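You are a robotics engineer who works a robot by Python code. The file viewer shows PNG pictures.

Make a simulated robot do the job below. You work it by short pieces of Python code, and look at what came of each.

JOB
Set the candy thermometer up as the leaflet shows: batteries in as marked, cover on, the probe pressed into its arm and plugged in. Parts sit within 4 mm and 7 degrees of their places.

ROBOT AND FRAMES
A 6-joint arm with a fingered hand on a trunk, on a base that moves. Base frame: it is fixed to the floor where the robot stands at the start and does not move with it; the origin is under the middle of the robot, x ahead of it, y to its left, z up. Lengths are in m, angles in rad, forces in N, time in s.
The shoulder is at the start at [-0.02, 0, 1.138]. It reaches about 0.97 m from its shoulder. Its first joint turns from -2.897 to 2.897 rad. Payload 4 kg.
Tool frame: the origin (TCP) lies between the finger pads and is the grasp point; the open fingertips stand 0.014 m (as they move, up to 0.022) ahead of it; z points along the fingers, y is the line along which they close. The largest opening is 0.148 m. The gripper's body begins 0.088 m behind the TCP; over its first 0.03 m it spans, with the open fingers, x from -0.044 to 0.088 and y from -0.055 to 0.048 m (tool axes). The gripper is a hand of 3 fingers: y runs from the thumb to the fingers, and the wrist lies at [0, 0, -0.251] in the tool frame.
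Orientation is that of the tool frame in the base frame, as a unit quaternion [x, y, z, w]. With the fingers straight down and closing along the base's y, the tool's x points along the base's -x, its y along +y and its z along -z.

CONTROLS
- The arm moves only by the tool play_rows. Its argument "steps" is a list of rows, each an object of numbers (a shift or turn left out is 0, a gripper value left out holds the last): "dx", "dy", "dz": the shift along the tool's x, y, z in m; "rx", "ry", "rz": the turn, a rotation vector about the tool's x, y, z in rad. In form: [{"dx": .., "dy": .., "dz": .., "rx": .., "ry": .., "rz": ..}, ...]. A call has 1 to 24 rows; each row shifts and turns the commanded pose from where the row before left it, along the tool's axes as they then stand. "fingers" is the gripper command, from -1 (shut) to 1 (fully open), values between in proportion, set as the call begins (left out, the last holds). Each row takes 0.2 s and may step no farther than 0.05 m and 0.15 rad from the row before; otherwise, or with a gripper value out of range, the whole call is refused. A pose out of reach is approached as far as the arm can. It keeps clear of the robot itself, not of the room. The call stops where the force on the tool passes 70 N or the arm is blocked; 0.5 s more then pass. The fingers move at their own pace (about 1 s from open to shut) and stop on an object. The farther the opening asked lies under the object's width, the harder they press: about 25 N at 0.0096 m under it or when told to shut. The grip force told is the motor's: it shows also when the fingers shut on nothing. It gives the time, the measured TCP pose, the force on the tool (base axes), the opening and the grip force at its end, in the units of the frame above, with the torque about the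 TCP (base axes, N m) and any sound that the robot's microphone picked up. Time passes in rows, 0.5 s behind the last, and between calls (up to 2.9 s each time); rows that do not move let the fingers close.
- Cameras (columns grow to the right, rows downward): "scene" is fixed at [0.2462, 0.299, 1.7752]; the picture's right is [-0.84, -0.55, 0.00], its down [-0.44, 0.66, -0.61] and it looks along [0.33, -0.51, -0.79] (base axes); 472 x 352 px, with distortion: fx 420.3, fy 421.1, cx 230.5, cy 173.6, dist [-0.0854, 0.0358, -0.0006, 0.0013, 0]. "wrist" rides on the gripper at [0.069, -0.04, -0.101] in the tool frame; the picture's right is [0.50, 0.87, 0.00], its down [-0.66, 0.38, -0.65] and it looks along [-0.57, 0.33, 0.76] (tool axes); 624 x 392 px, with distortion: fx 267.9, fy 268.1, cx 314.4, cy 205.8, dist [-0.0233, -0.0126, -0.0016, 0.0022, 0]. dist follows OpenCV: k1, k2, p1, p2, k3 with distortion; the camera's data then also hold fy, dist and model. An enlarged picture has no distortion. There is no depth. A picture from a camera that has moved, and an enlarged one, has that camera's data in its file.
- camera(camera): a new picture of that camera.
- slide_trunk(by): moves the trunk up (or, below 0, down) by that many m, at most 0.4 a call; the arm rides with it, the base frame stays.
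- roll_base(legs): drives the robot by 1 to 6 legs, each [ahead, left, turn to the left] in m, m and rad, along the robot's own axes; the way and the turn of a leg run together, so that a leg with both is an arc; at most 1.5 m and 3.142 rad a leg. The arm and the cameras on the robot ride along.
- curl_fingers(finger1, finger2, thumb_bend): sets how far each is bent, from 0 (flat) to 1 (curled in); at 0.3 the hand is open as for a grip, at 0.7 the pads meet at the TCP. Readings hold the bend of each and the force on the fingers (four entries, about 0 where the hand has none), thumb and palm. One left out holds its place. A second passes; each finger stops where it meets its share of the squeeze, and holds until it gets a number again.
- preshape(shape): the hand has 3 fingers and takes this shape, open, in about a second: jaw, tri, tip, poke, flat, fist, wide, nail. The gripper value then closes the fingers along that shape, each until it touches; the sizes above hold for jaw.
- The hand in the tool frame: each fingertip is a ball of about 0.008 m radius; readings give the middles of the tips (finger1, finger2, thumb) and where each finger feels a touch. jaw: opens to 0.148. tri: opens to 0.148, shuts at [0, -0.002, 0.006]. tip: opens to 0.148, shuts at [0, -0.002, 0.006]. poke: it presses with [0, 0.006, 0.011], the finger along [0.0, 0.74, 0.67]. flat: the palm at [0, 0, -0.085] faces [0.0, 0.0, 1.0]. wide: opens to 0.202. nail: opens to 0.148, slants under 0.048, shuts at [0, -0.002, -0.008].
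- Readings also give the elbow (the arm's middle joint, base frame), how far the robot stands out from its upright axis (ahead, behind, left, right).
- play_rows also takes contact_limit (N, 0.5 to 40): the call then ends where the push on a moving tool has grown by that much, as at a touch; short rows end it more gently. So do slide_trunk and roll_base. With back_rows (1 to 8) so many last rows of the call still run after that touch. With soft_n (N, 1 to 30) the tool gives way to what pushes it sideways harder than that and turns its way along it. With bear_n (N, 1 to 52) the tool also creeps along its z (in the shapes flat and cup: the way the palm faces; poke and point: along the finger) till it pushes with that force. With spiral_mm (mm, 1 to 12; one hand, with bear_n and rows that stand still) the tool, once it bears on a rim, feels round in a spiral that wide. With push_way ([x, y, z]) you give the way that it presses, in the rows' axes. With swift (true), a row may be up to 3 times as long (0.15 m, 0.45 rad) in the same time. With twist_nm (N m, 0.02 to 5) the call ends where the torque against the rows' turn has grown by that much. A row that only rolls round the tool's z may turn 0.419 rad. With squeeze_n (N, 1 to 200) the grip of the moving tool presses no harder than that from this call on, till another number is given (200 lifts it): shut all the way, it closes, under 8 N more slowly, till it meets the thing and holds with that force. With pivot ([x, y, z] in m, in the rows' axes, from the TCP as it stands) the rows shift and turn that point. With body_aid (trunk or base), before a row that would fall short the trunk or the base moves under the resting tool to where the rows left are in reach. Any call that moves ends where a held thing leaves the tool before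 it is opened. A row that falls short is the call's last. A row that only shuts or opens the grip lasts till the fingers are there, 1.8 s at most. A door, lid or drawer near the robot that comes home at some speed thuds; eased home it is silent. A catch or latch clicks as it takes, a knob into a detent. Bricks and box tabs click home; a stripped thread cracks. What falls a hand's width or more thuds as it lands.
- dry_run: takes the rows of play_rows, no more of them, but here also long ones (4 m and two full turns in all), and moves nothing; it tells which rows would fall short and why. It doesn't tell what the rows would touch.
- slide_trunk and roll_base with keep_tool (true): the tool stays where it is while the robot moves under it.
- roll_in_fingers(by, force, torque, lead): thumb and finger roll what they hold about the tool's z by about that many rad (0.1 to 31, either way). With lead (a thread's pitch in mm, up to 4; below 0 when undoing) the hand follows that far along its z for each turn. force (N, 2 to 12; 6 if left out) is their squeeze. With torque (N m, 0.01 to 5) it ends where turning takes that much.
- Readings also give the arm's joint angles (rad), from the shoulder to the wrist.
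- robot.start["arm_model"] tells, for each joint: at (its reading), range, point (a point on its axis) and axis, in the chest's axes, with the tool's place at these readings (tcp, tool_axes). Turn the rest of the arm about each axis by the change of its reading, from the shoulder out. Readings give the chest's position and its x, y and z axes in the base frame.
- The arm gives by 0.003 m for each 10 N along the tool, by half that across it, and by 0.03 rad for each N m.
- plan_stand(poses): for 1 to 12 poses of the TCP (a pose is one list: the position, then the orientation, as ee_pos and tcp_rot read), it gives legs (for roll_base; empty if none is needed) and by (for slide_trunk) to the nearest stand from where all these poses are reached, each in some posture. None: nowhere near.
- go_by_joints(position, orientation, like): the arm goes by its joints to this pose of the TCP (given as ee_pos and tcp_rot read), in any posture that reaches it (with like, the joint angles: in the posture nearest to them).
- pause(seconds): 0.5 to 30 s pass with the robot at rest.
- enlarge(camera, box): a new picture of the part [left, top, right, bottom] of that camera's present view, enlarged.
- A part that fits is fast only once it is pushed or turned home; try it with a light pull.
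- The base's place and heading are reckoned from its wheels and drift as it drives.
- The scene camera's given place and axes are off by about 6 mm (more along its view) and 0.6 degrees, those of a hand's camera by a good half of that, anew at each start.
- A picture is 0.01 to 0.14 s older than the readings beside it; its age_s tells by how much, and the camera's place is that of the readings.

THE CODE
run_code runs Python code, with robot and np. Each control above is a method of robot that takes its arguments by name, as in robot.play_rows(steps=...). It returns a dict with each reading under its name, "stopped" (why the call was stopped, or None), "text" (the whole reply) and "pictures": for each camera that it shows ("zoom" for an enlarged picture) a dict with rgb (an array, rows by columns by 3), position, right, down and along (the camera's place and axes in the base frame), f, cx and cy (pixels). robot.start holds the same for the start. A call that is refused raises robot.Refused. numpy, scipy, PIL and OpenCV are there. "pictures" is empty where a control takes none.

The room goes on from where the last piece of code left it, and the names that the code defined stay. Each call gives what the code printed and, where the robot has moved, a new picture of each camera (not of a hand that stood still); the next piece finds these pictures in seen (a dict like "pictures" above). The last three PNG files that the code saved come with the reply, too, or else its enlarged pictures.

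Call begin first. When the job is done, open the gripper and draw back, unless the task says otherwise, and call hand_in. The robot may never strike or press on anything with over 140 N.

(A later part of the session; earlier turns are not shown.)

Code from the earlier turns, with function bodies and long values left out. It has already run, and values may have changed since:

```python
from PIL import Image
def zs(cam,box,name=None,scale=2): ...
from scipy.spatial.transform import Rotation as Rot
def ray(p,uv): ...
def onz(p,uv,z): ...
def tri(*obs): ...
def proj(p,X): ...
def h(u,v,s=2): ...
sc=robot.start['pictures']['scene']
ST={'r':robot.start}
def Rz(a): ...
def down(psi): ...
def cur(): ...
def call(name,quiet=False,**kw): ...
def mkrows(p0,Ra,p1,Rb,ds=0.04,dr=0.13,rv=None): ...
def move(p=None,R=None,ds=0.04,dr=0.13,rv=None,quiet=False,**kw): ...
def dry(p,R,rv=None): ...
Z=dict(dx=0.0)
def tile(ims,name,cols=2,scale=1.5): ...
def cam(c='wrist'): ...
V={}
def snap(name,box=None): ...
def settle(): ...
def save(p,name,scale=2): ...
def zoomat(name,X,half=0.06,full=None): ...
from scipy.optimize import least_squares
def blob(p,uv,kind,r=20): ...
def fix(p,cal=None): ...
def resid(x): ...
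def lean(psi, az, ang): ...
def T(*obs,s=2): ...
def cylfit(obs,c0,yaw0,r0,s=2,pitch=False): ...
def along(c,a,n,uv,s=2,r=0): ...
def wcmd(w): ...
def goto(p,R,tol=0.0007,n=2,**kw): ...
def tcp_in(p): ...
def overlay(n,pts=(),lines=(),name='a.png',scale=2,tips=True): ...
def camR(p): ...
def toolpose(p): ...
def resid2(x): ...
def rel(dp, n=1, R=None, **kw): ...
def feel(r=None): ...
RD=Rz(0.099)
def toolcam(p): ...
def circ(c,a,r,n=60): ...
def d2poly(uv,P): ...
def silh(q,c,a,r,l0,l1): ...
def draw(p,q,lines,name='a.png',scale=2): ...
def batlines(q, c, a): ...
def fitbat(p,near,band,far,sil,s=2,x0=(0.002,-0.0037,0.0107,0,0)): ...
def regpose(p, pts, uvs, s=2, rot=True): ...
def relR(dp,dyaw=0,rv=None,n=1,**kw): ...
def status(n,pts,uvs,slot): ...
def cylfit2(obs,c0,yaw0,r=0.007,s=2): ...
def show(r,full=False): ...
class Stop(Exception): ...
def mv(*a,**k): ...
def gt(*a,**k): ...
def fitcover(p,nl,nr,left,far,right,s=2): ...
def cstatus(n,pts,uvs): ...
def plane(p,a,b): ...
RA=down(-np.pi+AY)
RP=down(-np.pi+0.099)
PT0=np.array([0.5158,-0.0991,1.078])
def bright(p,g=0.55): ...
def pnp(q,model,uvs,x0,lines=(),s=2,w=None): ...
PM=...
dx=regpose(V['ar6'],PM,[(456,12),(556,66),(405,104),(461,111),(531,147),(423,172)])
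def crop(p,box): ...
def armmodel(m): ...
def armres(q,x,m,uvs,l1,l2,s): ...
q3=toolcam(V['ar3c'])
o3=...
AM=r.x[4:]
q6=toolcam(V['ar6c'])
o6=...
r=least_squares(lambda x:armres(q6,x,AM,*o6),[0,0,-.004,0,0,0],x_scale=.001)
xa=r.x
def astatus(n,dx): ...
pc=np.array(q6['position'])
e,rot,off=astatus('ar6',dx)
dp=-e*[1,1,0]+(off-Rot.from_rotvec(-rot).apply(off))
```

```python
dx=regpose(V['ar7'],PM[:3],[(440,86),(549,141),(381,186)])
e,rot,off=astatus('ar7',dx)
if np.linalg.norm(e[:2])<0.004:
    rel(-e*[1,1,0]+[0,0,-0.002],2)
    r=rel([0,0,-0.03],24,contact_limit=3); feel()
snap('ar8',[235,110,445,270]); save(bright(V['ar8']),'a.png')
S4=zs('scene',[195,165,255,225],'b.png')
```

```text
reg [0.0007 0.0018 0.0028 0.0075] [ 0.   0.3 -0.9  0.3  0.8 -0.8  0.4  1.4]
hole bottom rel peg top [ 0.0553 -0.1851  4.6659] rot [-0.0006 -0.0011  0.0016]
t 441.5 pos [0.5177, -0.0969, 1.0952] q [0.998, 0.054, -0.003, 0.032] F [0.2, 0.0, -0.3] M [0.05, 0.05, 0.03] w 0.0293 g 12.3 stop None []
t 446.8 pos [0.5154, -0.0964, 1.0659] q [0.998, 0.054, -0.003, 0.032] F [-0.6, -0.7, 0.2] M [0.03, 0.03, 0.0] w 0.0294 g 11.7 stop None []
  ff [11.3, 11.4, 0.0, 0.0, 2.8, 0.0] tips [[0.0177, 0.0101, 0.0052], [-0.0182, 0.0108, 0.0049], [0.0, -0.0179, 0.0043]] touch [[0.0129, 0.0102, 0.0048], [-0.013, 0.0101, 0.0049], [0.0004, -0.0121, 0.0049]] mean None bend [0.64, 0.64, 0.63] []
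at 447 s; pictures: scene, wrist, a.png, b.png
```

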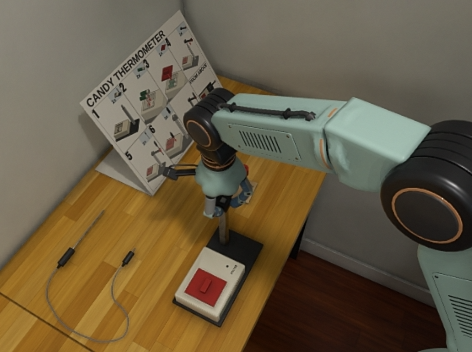

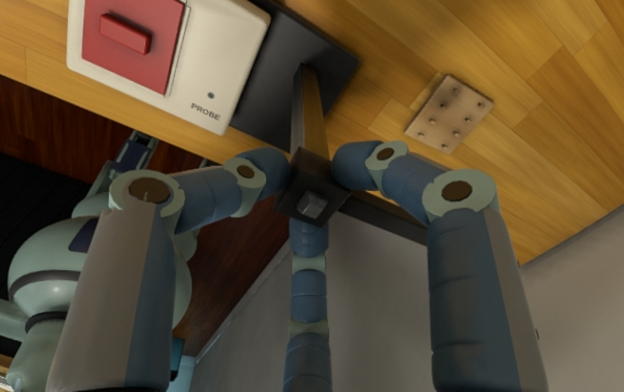

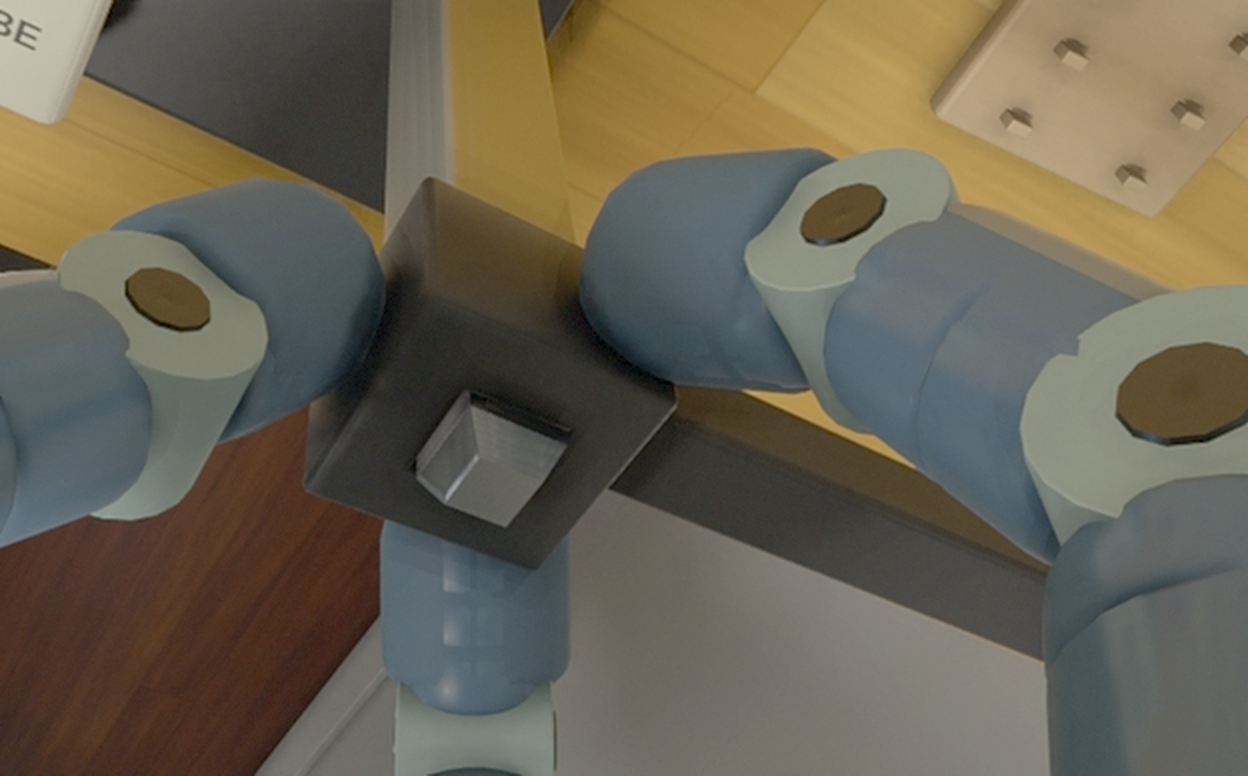

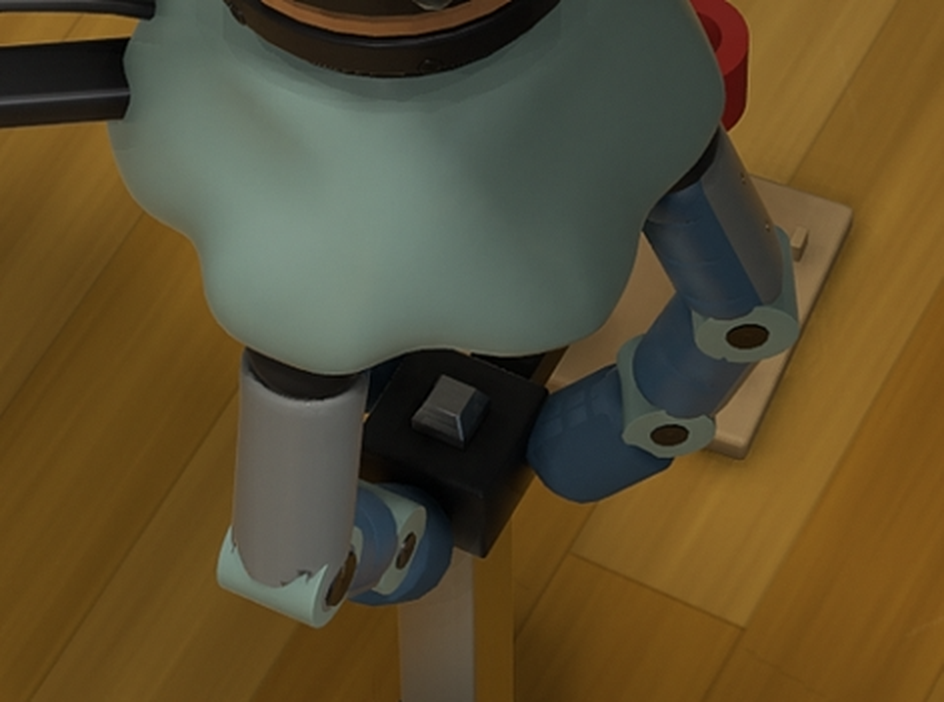

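```python
r=rel([0,0,-0.004],5,contact_limit=3)
for i in range(5):
    r=rel([0,0,-0.0015],3,contact_limit=15)
    if r['stopped'] or r['ft_force'][2]>9 or 'heard' in r['text']: break
feel()
snap('ar9',[235,110,445,270]); save(bright(V['ar9']),'a.png')
```

```text
t 448.3 pos [0.5153, -0.0963, 1.0655] q [0.998, 0.054, -0.002, 0.033] F [0.8, -1.2, -0.4] M [0.03, -0.03, -0.02] w 0.0293 g 13.0 stop stopped in row 5: the force on the tool changed by as much as was asked; the commanded pose now lies on the row's line, as far along as the tool got []
t 449.4 pos [0.5155, -0.0964, 1.0653] q [0.998, 0.054, -0.002, 0.033] F [0.1, 0.8, 2.3] M [0.03, -0.03, 0.03] w 0.0293 g 12.5 stop None []
t 450.5 pos [0.5155, -0.0964, 1.0649] q [0.998, 0.054, -0.002, 0.033] F [0.0, -0.6, 4.8] M [-0.05, 0.01, 0.0] w 0.0302 g 11.9 stop None []
t 451.6 pos [0.5169, -0.097, 1.0642] q [0.998, 0.056, -0.001, 0.034] F [-0.2, -0.1, 7.1] M [-0.01, -0.02, -0.04] w 0.0313 g 12.0 stop None []
t 452.7 pos [0.5169, -0.097, 1.0637] q [0.998, 0.055, -0.001, 0.034] F [0.5, -0.9, 9.4] M [-0.07, -0.04, 0.01] w 0.0313 g 12.4 stop None []
  ff [13.1, 13.1, 0.1, 0.0, 3.3, 0.1] tips [[0.0178, 0.0103, 0.0047], [-0.0183, 0.01, 0.005], [0.0, -0.0179, 0.0043]] touch [[0.0132, 0.0095, 0.0031], [-0.0127, 0.0101, 0.0036], [-0.0002, -0.012, 0.004]] mean None bend [0.64, 0.64, 0.63] []
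at 453 s; pictures: scene, wrist, a.png
```

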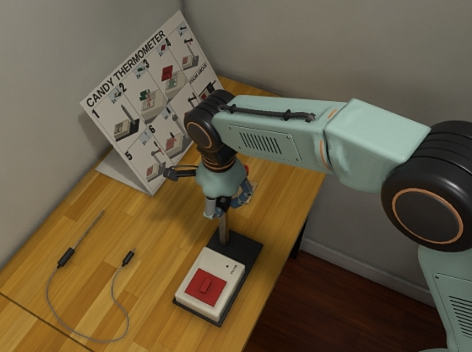

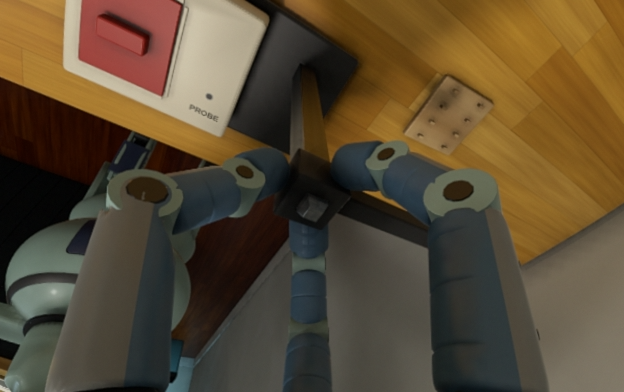

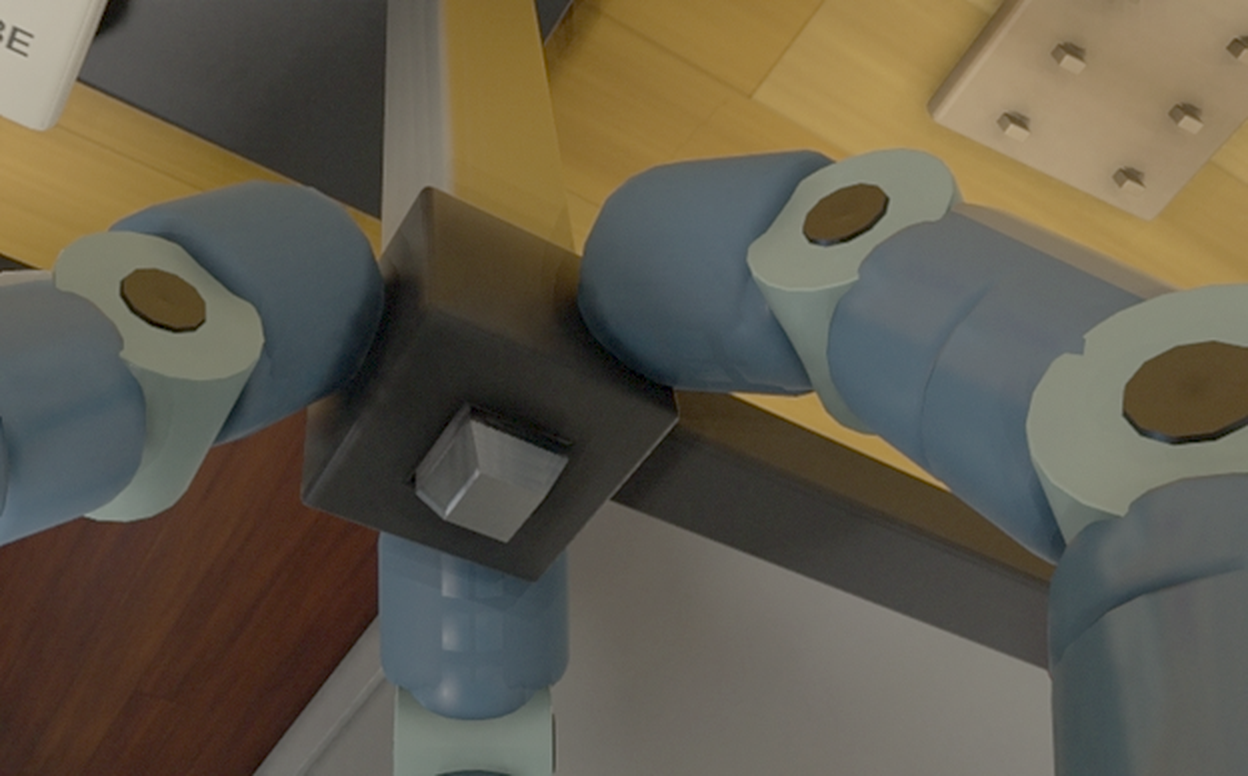

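```python
n=0
for i in range(4):
    r=rel([0,0,-0.0015],3,contact_limit=15,squeeze_n=18); n+=1
    if r['stopped'] or r['ft_force'][2]>16 or 'heard' in r['text']: break
feel()
snap('ar10',[235,110,445,270]); save(bright(V['ar10']),'a.png')
rel([0,0,0.006+0.0015*n-0.002],3); feel()
```

```text
t 453.7 pos [0.515, -0.0961, 1.0635] q [0.998, 0.055, 0.0, 0.034] F [-0.2, -0.2, 10.2] M [-0.01, -0.04, 0.01] w 0.0313 g 18.2 stop None []
t 454.5 pos [0.515, -0.096, 1.0631] q [0.998, 0.055, 0.001, 0.034] F [-0.5, 0.5, 17.1] M [-0.09, 0.01, -0.02] w 0.0314 g 18.2 stop None []
  ff [18.7, 19.0, 0.0, 0.1, 9.0, 0.0] tips [[0.0178, 0.0103, 0.0047], [-0.0186, 0.0099, 0.0029], [-0.0001, -0.0171, 0.0031]] touch [[0.0132, 0.0099, 0.0038], [-0.0126, 0.0102, 0.0034], [-0.0001, -0.0124, 0.0038]] mean None bend [0.64, 0.64, 0.63] []
t 455.6 pos [0.5157, -0.0965, 1.0641] q [0.998, 0.054, -0.002, 0.032] F [0.2, 0.5, 0.9] M [0.03, -0.03, 0.0] w 0.0314 g 17.8 stop None []
  ff [17.1, 17.2, 0.1, 0.0, 7.6, 0.0] tips [[0.0178, 0.0103, 0.0047], [-0.0186, 0.0099, 0.0029], [-0.0001, -0.0171, 0.0031]] touch [[0.0129, 0.0101, 0.0041], [-0.0128, 0.0096, 0.0028], [-0.0001, -0.0119, 0.0038]] mean None bend [0.64, 0.64, 0.63] []
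at 456 s; pictures: scene, wrist, a.png
```

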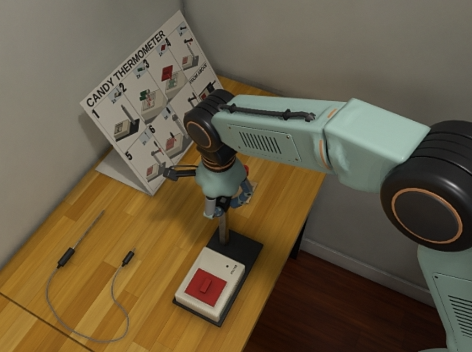

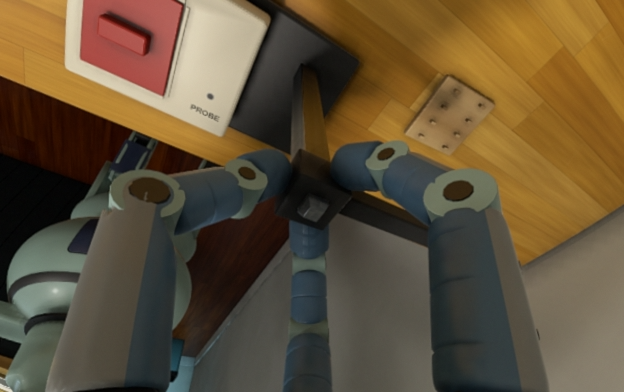

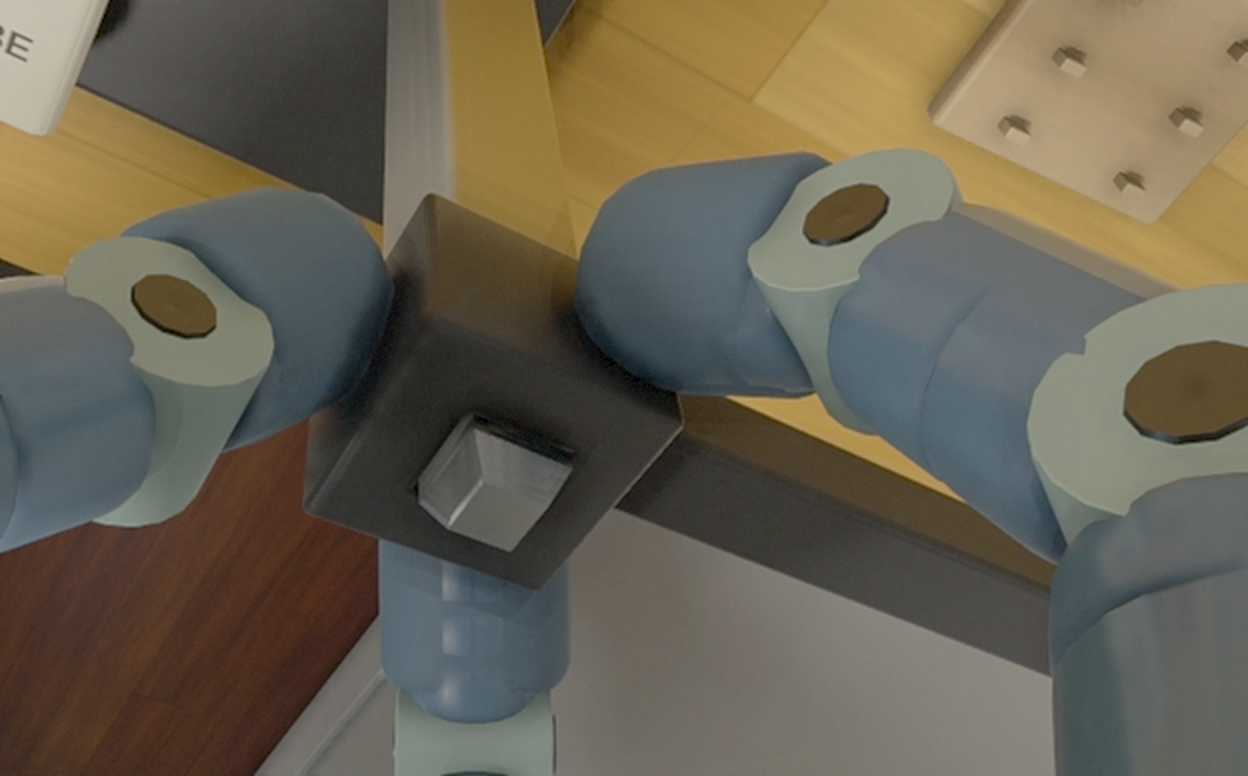

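```python
call('play_rows',steps=[Z]*5,fingers=wcmd(0.045),squeeze_n=200); feel()
rel([0,0,0.06],6)
mv([0.45,-0.09,1.15],down(-1.9),fingers=0.2,quiet=True)
mv([0.43,-0.09,1.15],down(-0.5),quiet=True)
Rv=lean(-0.52,np.pi,0.7)
dry([0.41,-0.11,1.08],Rv)
```

```text
t 457.3 pos [0.5165, -0.096, 1.0635] q [0.998, 0.054, -0.002, 0.032] F [-0.6, 0.6, 0.5] M [-0.01, 0.01, -0.01] w 0.0451 g 0.0 stop None []
  ff [0.0, 0.1, 0.0, 0.0, 0.0, 0.0] tips [[0.0278, 0.0149, 0.0056], [-0.0271, 0.0154, 0.0062], [0.0001, -0.0299, 0.006]] touch None mean [0.2, -0.16, 0.63] bend [0.58, 0.58, 0.58] []
t 458.9 pos [0.5147, -0.0967, 1.1225] q [0.998, 0.055, -0.002, 0.032] F [1.1, 0.5, 0.5] M [-0.01, -0.02, 0.03] w 0.0451 g 0.0 stop None []
every row is in reach
fingertips at the last pose, as now bent (base frame): [[0.393, -0.065, 1.06], [0.453, -0.11, 1.111], [0.394, -0.155, 1.061]]
at 464 s; pictures: scene, wrist
```

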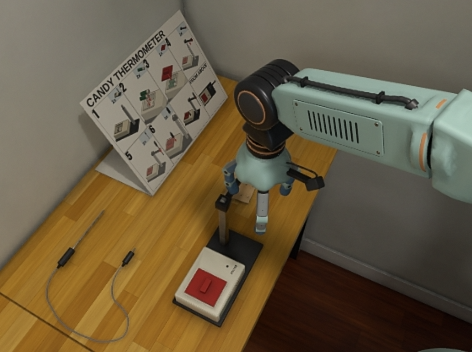

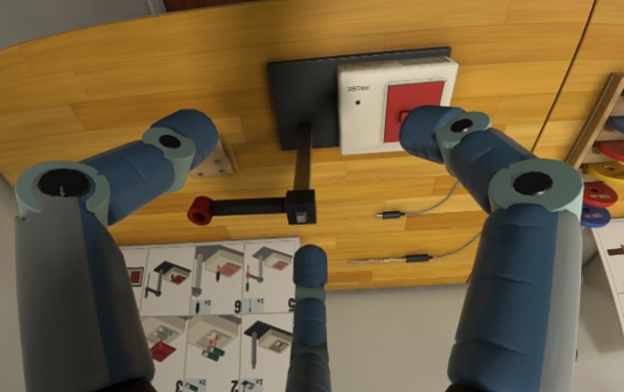

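```python
mv([0.41,-0.13,1.09],Rv,fingers=0.6,quiet=True)
mv([0.41,-0.135,1.025],Rv); settle()
zoomat('j_0',[0.516,-0.14,1.055],0.045); save(bright(V['j_0'],0.7),'a.png'); print(V['j_0']['position'])
```

```text
t 466.3 pos [0.4103, -0.1319, 1.0552] q [0.243, 0.909, 0.087, 0.327] F [0.1, 0.0, -0.4] M [0.06, 0.01, -0.01] w 0.116 g 0.1 stop None []
[ 0.2854 -0.1319  1.0825]
at 467 s; pictures: scene, wrist, a.png
```

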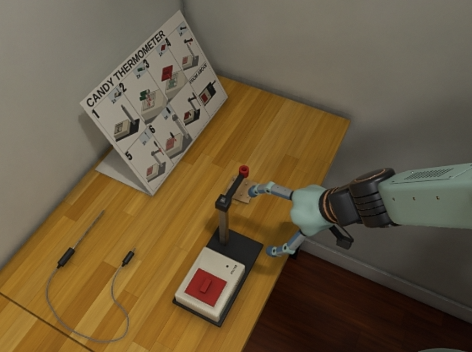

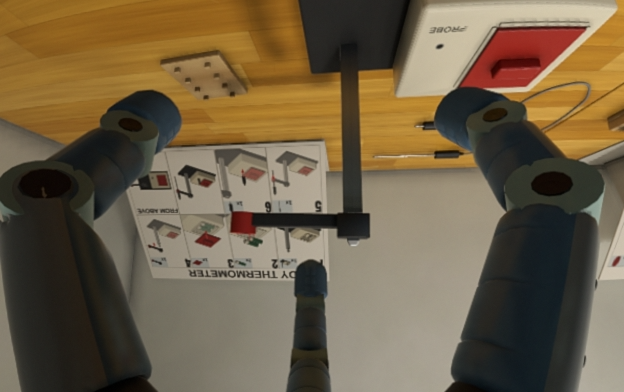

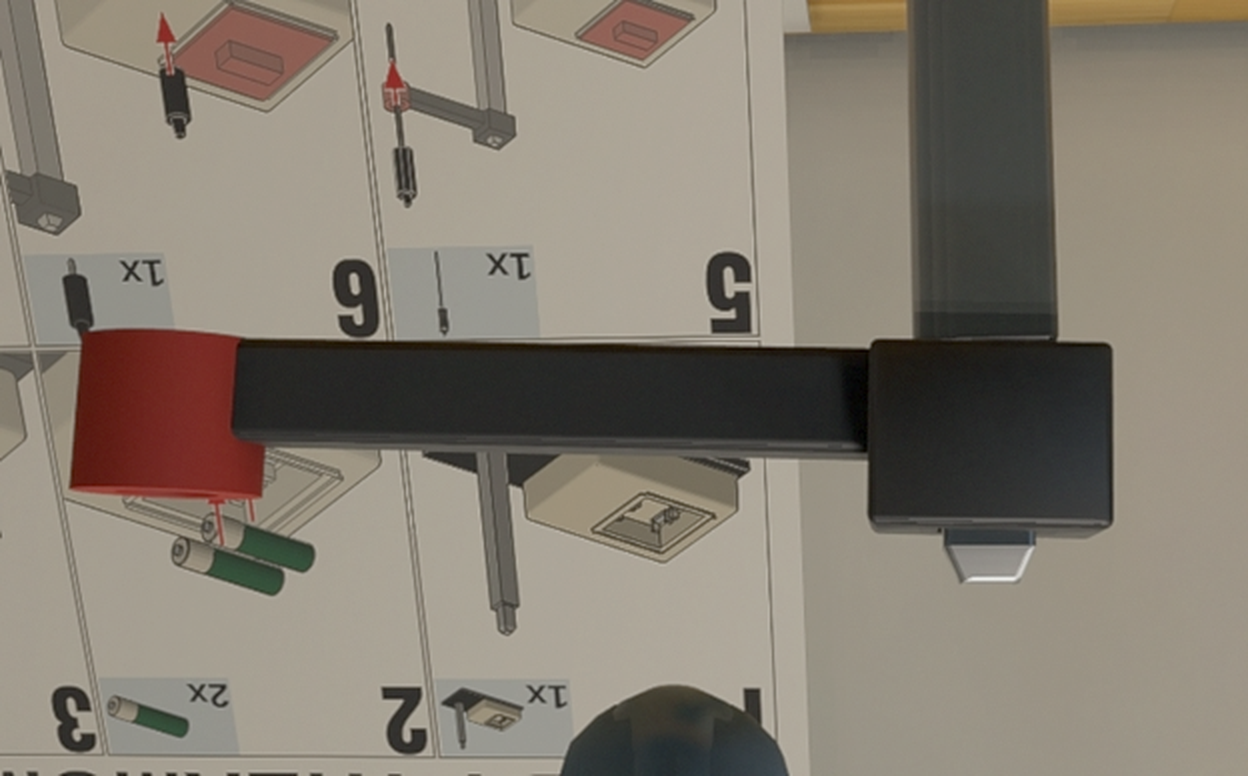

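```python
def onplane(p,uv,P,n):
    o,d=ray(p,uv); return o+d*((P-o)@n)/(d@n)
q=fix(V['j_0']); nx=RD.apply([1,0,0])
def dv(uv,xoff): return (RD.inv().apply(onplane(q,h(*uv),PT0+nx*xoff,nx)-PT0)*1000).round(1)
for n,uv,xo in [('blk bl',(873,340),-.0125),('blk br',(1111,344),-.0125),('blk tl',(870,520),-.0125),('blk tr',(1112,522),-.0125),('bar b0',(866,350),-.0055),('bar b1',(242,340),-.0055),('bar t0',(866,448),-.0055),('bar t1',(238,432),-.0055),('sh r',(1056,335),-.0072),('sh l',(916,335),-.0072),('post r',(1048,0),-.0072),('peg top',(990,578),-.003),('ring t',(167,487),-.011),('ring b',(165,330),-.011)]:
    print(n,dv(uv,xo))
p=zs('wrist',[125,135,335,285]); im=Image.fromarray(bright(p,0.8)['rgb']).rotate(180); im.resize((im.width*2,im.height*2),Image.LANCZOS).save('a.png')
zs('scene',[195,155,265,220],'b.png')
print(ST['r']['text'])
```

```text
blk bl [-12.5 -10.6 -27.4]
blk br [-12.5  14.6 -26.7]
blk tl [-12.5 -11.2  -8.1]
blk tr [-12.5  14.1  -7.8]
bar b0 [ -5.5 -11.5 -27.4]
bar b1 [ -5.5 -83.  -29.3]
bar t0 [ -5.5 -11.6 -16.5]
bar t1 [ -5.5 -83.  -18.7]
sh r [ -7.2   9.3 -28.6]
sh l [ -7.2  -5.9 -28.7]
post r [ -7.2   9.5 -66.8]
peg top [-3.   1.8 -2.3]
ring t [-11.  -88.9 -12. ]
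ring b [-11.  -90.1 -29.7]
time: 466.8
ee_pos: [0.4109, -0.1323, 1.0547]
tcp_rot: [0.243, 0.909, 0.087, 0.327]
ft_force: [0.5, -0.2, 0.4]
mean force: [0.42, 0.26, -0.2]
moment: [0.02, -0.01, -0.01]
gripper_width: 0.116
grip_force: 0.0
shape: jaw
bend: [0.38, 0.38, 0.39]
finger forces: [0.0, 0.1, 0.0, 0.1, 0.1, 0.0]
fingertips: [[0.0579, 0.0338, 0.0056], [-0.0574, 0.0328, 0.006], [-0.0007, -0.0672, 0.0055]]
joint angles: [0.476, -0.024, 0.0, 2.431, 1.62, 0.339, -3.012]
elbow: [0.0499, -0.0134, 1.5096]
joints allow a turn about the tool's z of: [5.934, 0.0]
trunk travel left (down, up): [-0.285, 0.032]
robot x, y, heading: [-0.0027, 0.0004, -0.0]
stands out: [0.477, 0.27, 0.357, 0.26]
chest position: [-0.0504, -0.0004, 1.1407]
chest axes: [[0.9927, 0.0, -0.1204], [0.0, 1.0, 0.0], [0.1204, 0.0, 0.9927]]
at 467 s; pictures: a.png, b.png
```

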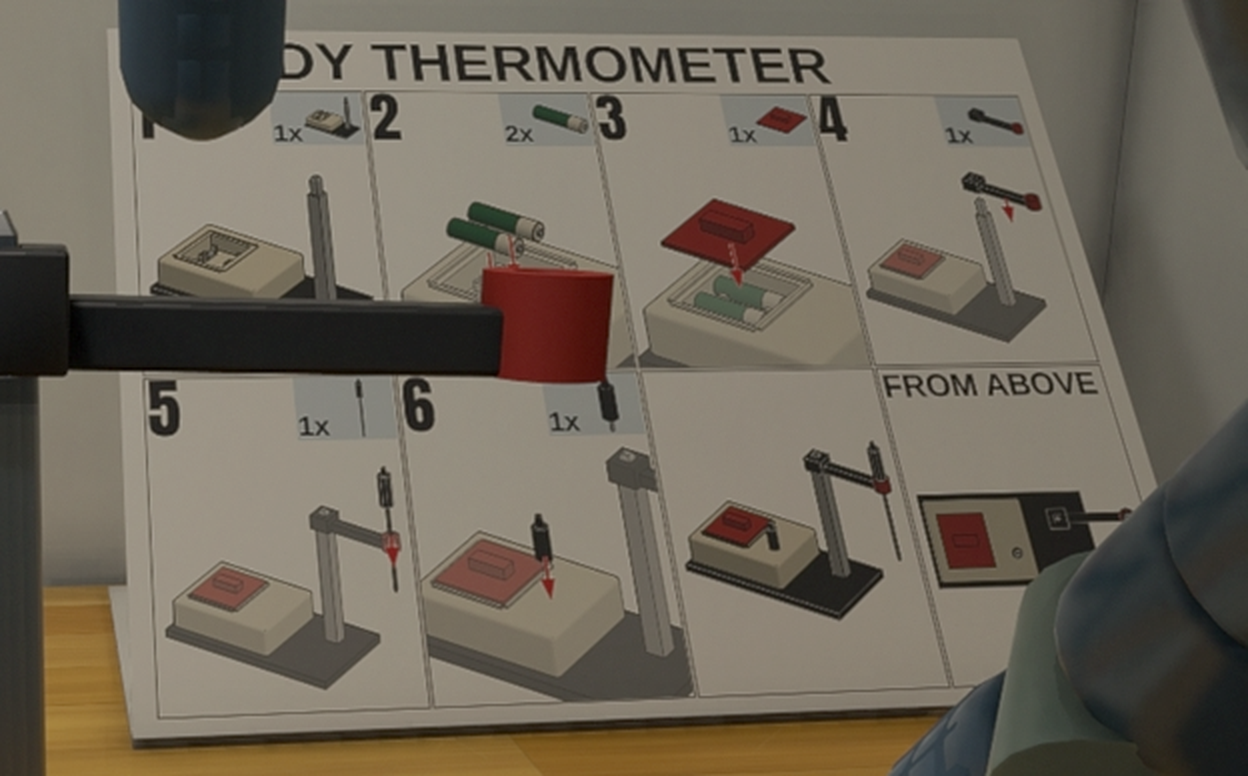

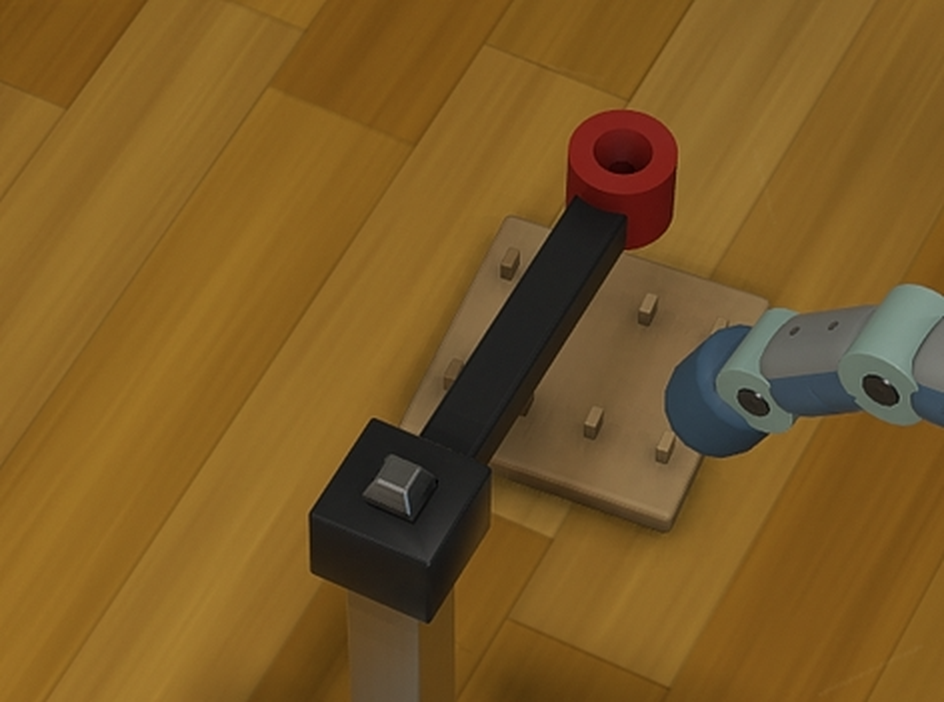

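```python
def show(r,full=False):
    if full: print(r['text']); return
    ex=[l for l in r['text'].split('\n') if 'heard' in l or 'short' in l or 'reach' in l]
    print('t',r['time'],'pos',r['ee_pos'],'q',r['tcp_rot'],'F',r['ft_force'],'M',r['moment'],'w',r['gripper_width'],'g',r['grip_force'],'stop',r['stopped'],ex)
mv([0.40,-0.11,1.16],Rv,quiet=True)
mv([0.43,-0.05,1.16],down(-1.0),fingers=0.3,quiet=True)
mv([0.62,0.08,1.14],down(-1.0),quiet=True)
PL=np.array([0.685,0.06,0.888]); PH=np.array([0.803,0.135,0.888])
mv([0.67,0.07,1.0],down(-0.6)); settle(); zoomat('pl0',PL,0.04); zoomat('pr0',[0.81,0.08,0.888],0.085); snap('f0')
mv([0.68,0.07,1.0],down(-2.2)); settle(); zoomat('pl1',PL,0.04); snap('f1')
save(bright(V['pl0'],.7),'a.png');save(bright(V['pl1'],.7),'b.png');save(bright(V['pr0'],.7),'c.png')
print(robot.plan_stand(poses=[[0.805,0.135,0.897]+list(down(-1.5).as_quat())])['text'])
```

```text
t 472.6 pos [0.6714, 0.0693, 1.0014] q [0.296, 0.955, 0.001, 0.003] F [-0.8, -0.5, -0.9] M [0.0, 0.03, 0.01] w 0.0962 g 0.0 stop None []
t 476.1 pos [0.6792, 0.0708, 0.9991] q [0.891, 0.454, 0.0, 0.002] F [0.6, 0.1, -0.1] M [-0.04, 0.03, 0.01] w 0.0962 g 0.1 stop None []
legs: [[0.375, -0.15, 0.0]]
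by: -0.2
at 477 s; pictures: scene, wrist, a.png, b.png, c.png
```

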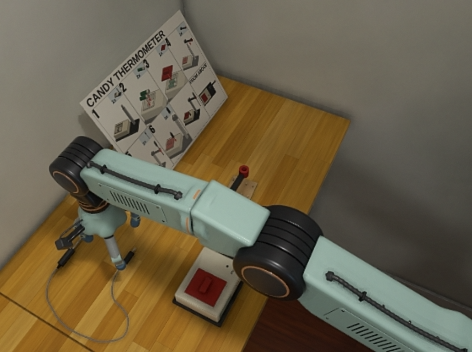

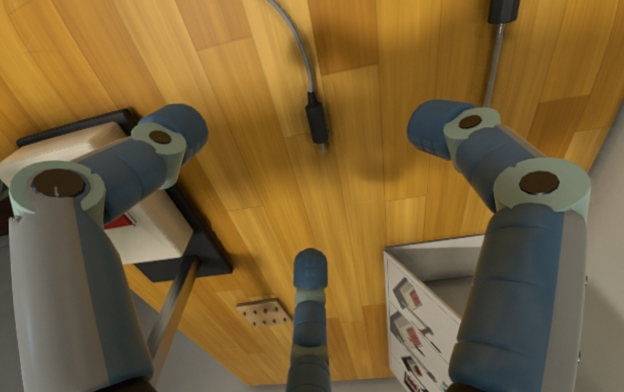

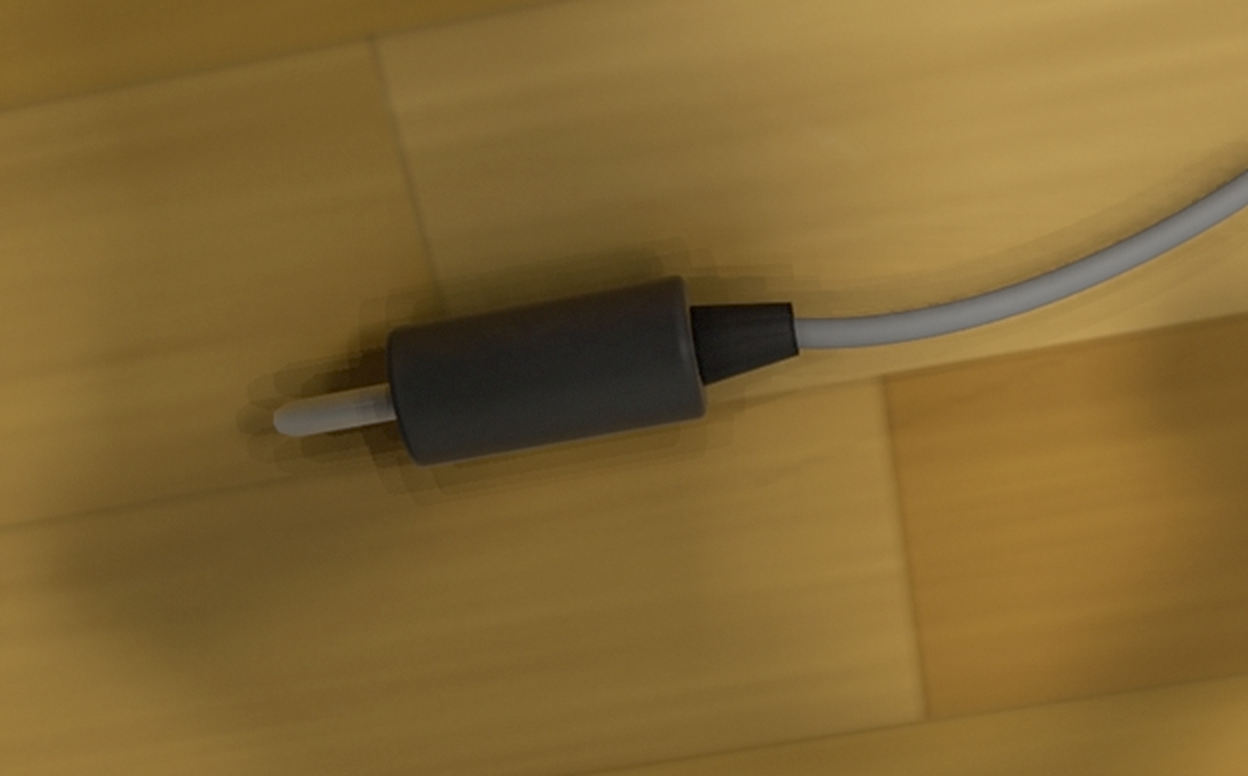

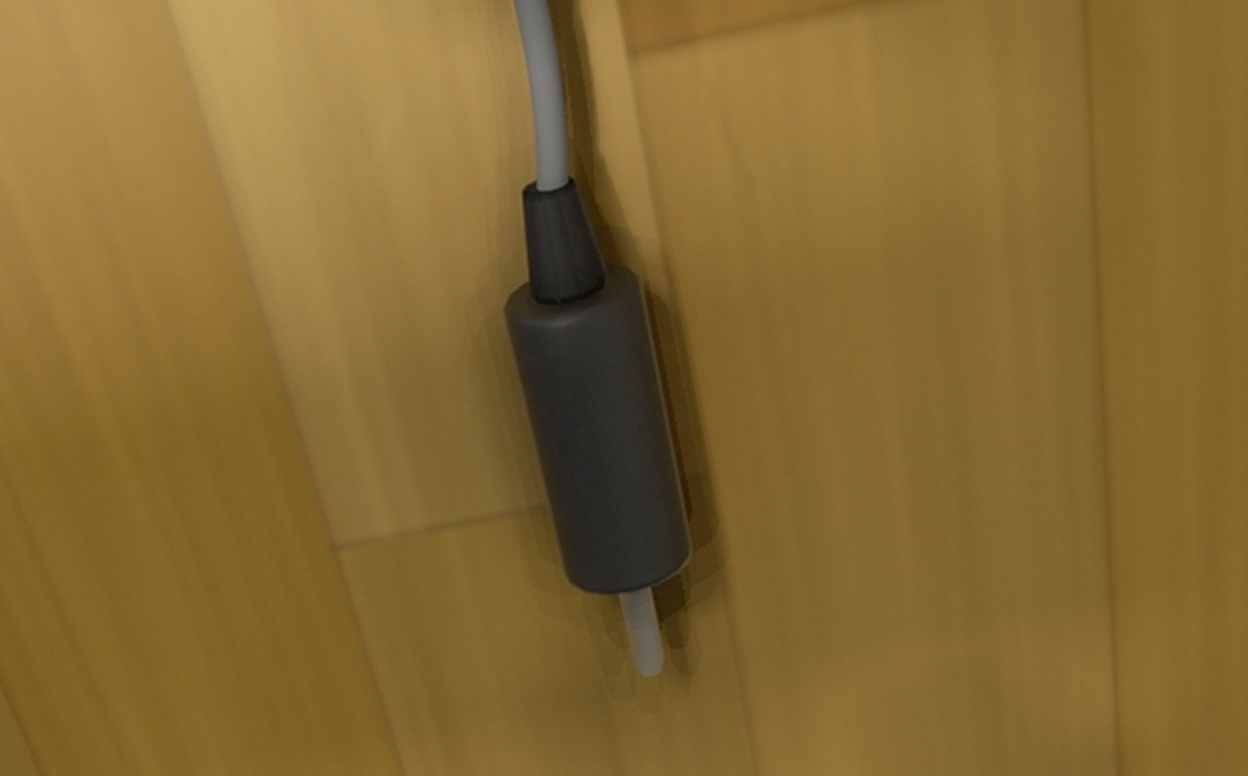

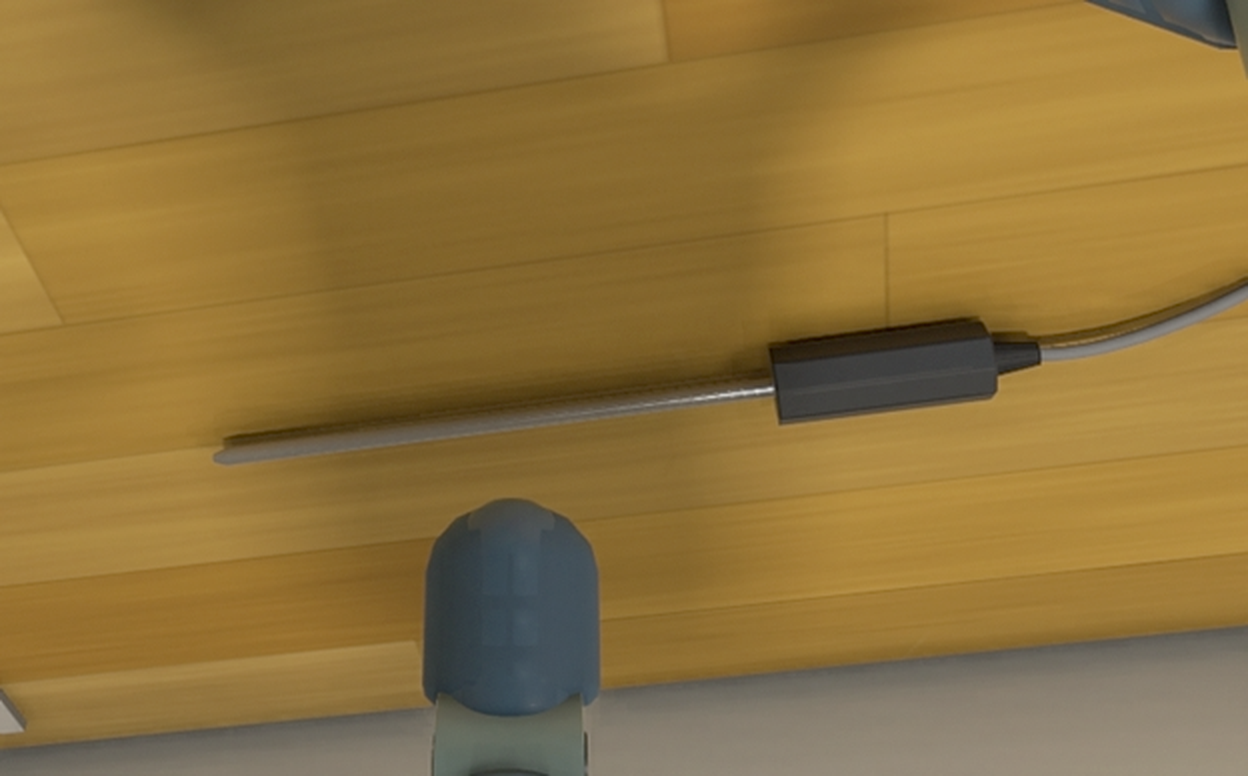

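```python
cP,aP,rP=cylfit([('pl0',[(400,327),(675,277),(425,464),(698,418)]),('pl1',[(506,315),(566,572),(640,282),(692,545)])],[0.685,0.06,0.888],1.57,0.007)
for n,v,uv,rr in [('tip','pl0',(274,422),0),('tip','pl1',(652,675),0),('front','pl0',(393,400),rP),('front','pl1',(632,590),rP),('rear','pl0',(696,345),rP),('rear','pl1',(570,318),rP),('relief','pl0',(796,330),.0025),('relief','pl1',(549,192),.0025)]:
    print(n,along(cP,aP,v,uv,r=rr))
q=fix(V['pl0']); print('pin d',np.linalg.norm(onz(q,h(340,392),cP[2])-onz(q,h(346,429),cP[2])),'cord d',np.linalg.norm(onz(q,h(830,319),cP[2])-onz(q,h(831,348),cP[2])))
q=fix(V['pr0'])
for n,uv,z in [('tip',(214,458),.8865),('front',(774,386),.8895),('rear',(994,360),.8895),('relief',(1040,352),.8895),('wall',(620,688),.8825),('wall',(1240,628),.8825),('wall',(10,746),.8825)]: print(n,onz(q,h(*uv),z))
print(tri((q,h(774,386)),(fix(V['f1']),(502,20))))
AMd=robot.start['arm_model']; J=[0,1,3,4,5,6]
def fk(qj,chest=None):
    Rm=np.eye(3);t=np.zeros(3);pts=[]
    for k,i in enumerate(J):
        a=np.array(AMd['axis'][i]);a/=np.linalg.norm(a);p=np.array(AMd['point'][i])
        pts.append(Rm@p+t)
        Ri=Rot.from_rotvec(a*(qj[k]-AMd['at'][i])).as_matrix(); t=t+Rm@(p-Ri@p); Rm=Rm@Ri
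    P=Rm@np.array(AMd['tcp'])+t; M=Rm@np.array(AMd['tool_axes']).T
    cp,ca=chest if chest is not None else (np.array(ST['r']['chest position']),np.array(ST['r']['chest axes']).T)
    return cp+ca@P,ca@M,[cp+ca@x for x in pts]
def qnow(): return np.array(ST['r']['joint angles'])[J]
P,M,_=fk(qnow()); print(P,cur()[0],(Rot.from_matrix(M)*cur()[1].inv()).as_rotvec())
LO=np.array([AMd['range'][i][0] for i in J]);HI=np.array([AMd['range'][i][1] for i in J])
def ik(p,R,q0=None,chest=None):
    q0=qnow() if q0 is None else np.array(q0,float)
    def f(x):
        P,M,_=fk(x,chest); return np.r_[P-p,0.25*(Rot.from_matrix(M)*R.inv()).as_rotvec(),1e-4*(x-q0)]
    r=least_squares(f,np.clip(q0,LO+1e-3,HI-1e-3),bounds=(LO,HI)); return r.x,np.linalg.norm(r.fun[:6])
ch0=(np.array(ST['r']['chest position']),np.array(ST['r']['chest axes']).T)
for dxb in [0,0.05,0.1,0.15]:
    print(dxb,ik(np.array([0.80,0.135,0.897]),down(-1.5),chest=(ch0[0]+[dxb,0,0],ch0[1])),ik(np.array([0.80,0.135,1.0]),down(-1.5),chest=(ch0[0]+[dxb,0,0],ch0[1]))[1])
```

```text
c [0.6828 0.0598 0.8892] yaw 1.677104727142908 r 0.006728736713464953 res [-0.01 -0.05 -0.12  0.06  0.03  0.03 -0.08  0.14]
tip -0.034382029178320186
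tip -0.03325700426866331
front -0.02041153364526968
front -0.019260864011706676
rear 0.009795458913620443
rear 0.00975670686066333
relief 0.0193716689297015
relief 0.020156988052362886
pin d 0.003922197108042115 cord d 0.0029340372756475916
tip [ 0.8248 -0.0123  0.8865]
front [0.8082 0.1128 0.8895]
rear [0.804  0.1584 0.8895]
relief [0.8024 0.1676 0.8895]
wall [0.9302 0.0764 0.8825]
wall [0.9148 0.2396 0.8825]
wall [ 0.9464 -0.1007  0.8825]
(array([0.8093, 0.1132, 0.8882]), array([0.0003, 0.0003]))
[0.6806 0.0697 0.999 ] [0.6794 0.0708 0.999 ] [-0.0017 -0.001  -0.0001]
0 (array([-0.1643,  1.3431,  0.211 , -0.0201,  1.2542,  0.0944]), np.float64(0.07644993106051691)) 0.08177240953397602
0.05 (array([-0.1748,  1.3377,  0.211 , -0.0212,  1.357 ,  0.1049]), np.float64(0.04142453083397081)) 0.04730126116816617
0.1 (array([-0.1868,  1.3352,  0.211 , -0.0224,  1.4579,  0.1168]), np.float64(0.00665490499329001)) 0.012917941896725287
0.15 (array([-0.2004,  1.0154,  0.8766, -0.0263,  1.1314,  0.1394]), np.float64(7.408951660040807e-08)) 4.987707968566968e-08
at 477 s; pictures: none, as the robot has not moved
```

```python
w0=fix(robot.start['pictures']['wrist'])
print('feet',onz(w0,(398,104),0),onz(w0,(222,20),0),'edge',onz(w0,(200,122),.8815),onz(w0,(480,226),.8815),onz(w0,(600,270),.8815))
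print('scene leg',onz(sc,(294,258),0))
v3=fix(V['v3']); print('robot feet',onz(v3,(217,185),0.05),onz(v3,(270,203),0.05))
r=dry([0.80,0.135,0.93],down(-1.5))
def horiz(az):
    # tool z horizontal toward azimuth az, tool x up
    z=np.array([np.cos(az),np.sin(az),0]);x=np.array([0,0,1.]);return Rot.from_matrix(np.stack([x,np.cross(z,x),z],1))
for dxb in [0,0.14]:
  ch=(ch0[0]+[dxb,0,0],ch0[1])
  for az in [-1.57,-1.2,-0.8,-0.4,0,0.4,0.8]:
    o=[]
    for z in [1.24,1.09]:
        best=None
        for q0 in [[0.3,0.3,2.2,0,-1,1],[0.3,0.3,2.2,1.5,1,0],[0.3,0.3,2.2,-1.5,1,0],[0.3,0.3,2.2,0,-1,-1],[0,.3,1.8,1.5,-1,-1.5],[0,.3,1.8,-1.5,-1,1.5]]:
            x,e=ik(np.array([0.525,-0.194,z]),horiz(az),q0,ch)
            if best is None or e<best[1]-1e-4: best=(x.round(2),round(e,3))
        o.append(best)
    print(dxb,az,o)
save(V['v3'],'a.png',2)
```

```text
feet [0.3838 0.1911 0.    ] [ 0.4739 -0.6153  0.    ] edge [ 0.4056 -0.4237  0.8815] [0.3445 0.086  0.8815] [0.2947 0.4676 0.8815]
scene leg [ 0.4786 -0.5902  0.    ]
robot feet [-0.3608  0.1156  0.05  ] [-0.3332 -0.1871  0.05  ]
would fall short: row 1, 2, 3 (row 1: the arm is stretched; short by 0.036 m and 0.175 rad; no clear posture reaches the last pose from here; it does with the base 0.2 m ahead and 0.0 to the left; with body_aid the robot looks for a place from which the rows are in reach)
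fingertips at the last pose, as now bent (base frame): [[0.824, 0.185, 0.924], [0.832, 0.089, 0.924], [0.745, 0.131, 0.924]]
0 -1.57 [(array([-0.11,  0.5 ,  1.59,  1.62, -1.66,  0.65]), np.float64(0.0)), (array([-0.1 ,  0.76,  1.63,  1.65, -1.64,  0.94]), np.float64(0.0))]
0 -1.2 [(array([-0.09,  0.3 ,  1.95,  1.36, -1.38,  0.82]), np.float64(0.0)), (array([-0.09,  0.61,  1.98,  1.31, -1.46,  1.16]), np.float64(0.0))]
0 -0.8 [(array([ 0.04,  0.13,  2.23,  0.88, -1.11,  1.08]), np.float64(0.0)), (array([ 0.04,  0.51,  2.27,  0.78, -1.39,  1.4 ]), np.float64(0.0))]
0 -0.4 [(array([ 0.31,  0.05,  2.36,  0.11, -0.95,  1.54]), np.float64(0.0)), (array([ 0.29,  0.48,  2.4 ,  0.11, -1.42,  1.59]), np.float64(0.0))]
0 0 [(array([ 0.61,  0.11,  2.29, -0.69, -1.09,  2.02]), np.float64(0.0)), (array([ 0.58,  0.51,  2.33, -0.58, -1.44,  1.74]), np.float64(0.0))]
0 0.4 [(array([ 0.77,  0.28,  2.04, -1.21, -1.36,  2.28]), np.float64(0.0)), (array([ 0.74,  0.61,  2.08, -1.14, -1.49,  1.94]), np.float64(0.0))]
0 0.8 [(array([ 0.81,  0.49,  1.68, -1.53, -1.65,  2.46]), np.float64(0.0)), (array([ 0.79,  0.76,  1.72, -1.53, -1.65,  2.16]), np.float64(0.0))]
0.14 -1.57 [(array([-0.14,  0.21,  2.11,  1.67, -1.68,  0.87]), np.float64(0.0)), (array([-0.14,  0.55,  2.14,  1.69, -1.63,  1.25]), np.float64(0.0))]
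0.14 -1.2 [(array([-0.13,  0.02,  2.4 ,  1.36, -1.45,  0.97]), np.float64(0.0)), (array([-0.12,  0.46,  2.44,  1.32, -1.56,  1.45]), np.float64(0.0))]
0.14 -0.8 [(array([ 0.03, -0.17,  2.57,  0.93, -1.13,  1.09]), np.float64(0.02)), (array([ 0.  ,  0.48,  2.57,  0.88, -1.61,  1.59]), np.float64(0.034))]
0.14 -0.4 [(array([ 0.57, -0.28,  2.57, -0.29, -0.75,  1.83]), np.float64(0.047)), (array([ 0.54,  0.63,  2.57, -0.19, -1.85,  1.6 ]), np.float64(0.07))]
0.14 0 [(array([ 0.95, -0.08,  2.57, -1.01, -1.31,  2.12]), np.float64(0.007)), (array([ 0.91,  0.5 ,  2.57, -0.96, -1.66,  1.62]), np.float64(0.02))]
0.14 0.4 [(array([ 1.07,  0.12,  2.33, -1.42, -1.59,  2.21]), np.float64(0.0)), (array([ 1.02,  0.54,  2.37, -1.4 , -1.64,  1.76]), np.float64(0.0))]
0.14 0.8 [(array([ 1.05,  0.33,  2.01, -1.7 , -1.83,  2.29]), np.float64(0.0)), (array([ 1.01,  0.65,  2.04, -1.75, -1.75,  1.93]), np.float64(0.0))]
at 477 s; pictures: scene, wrist, a.png
```

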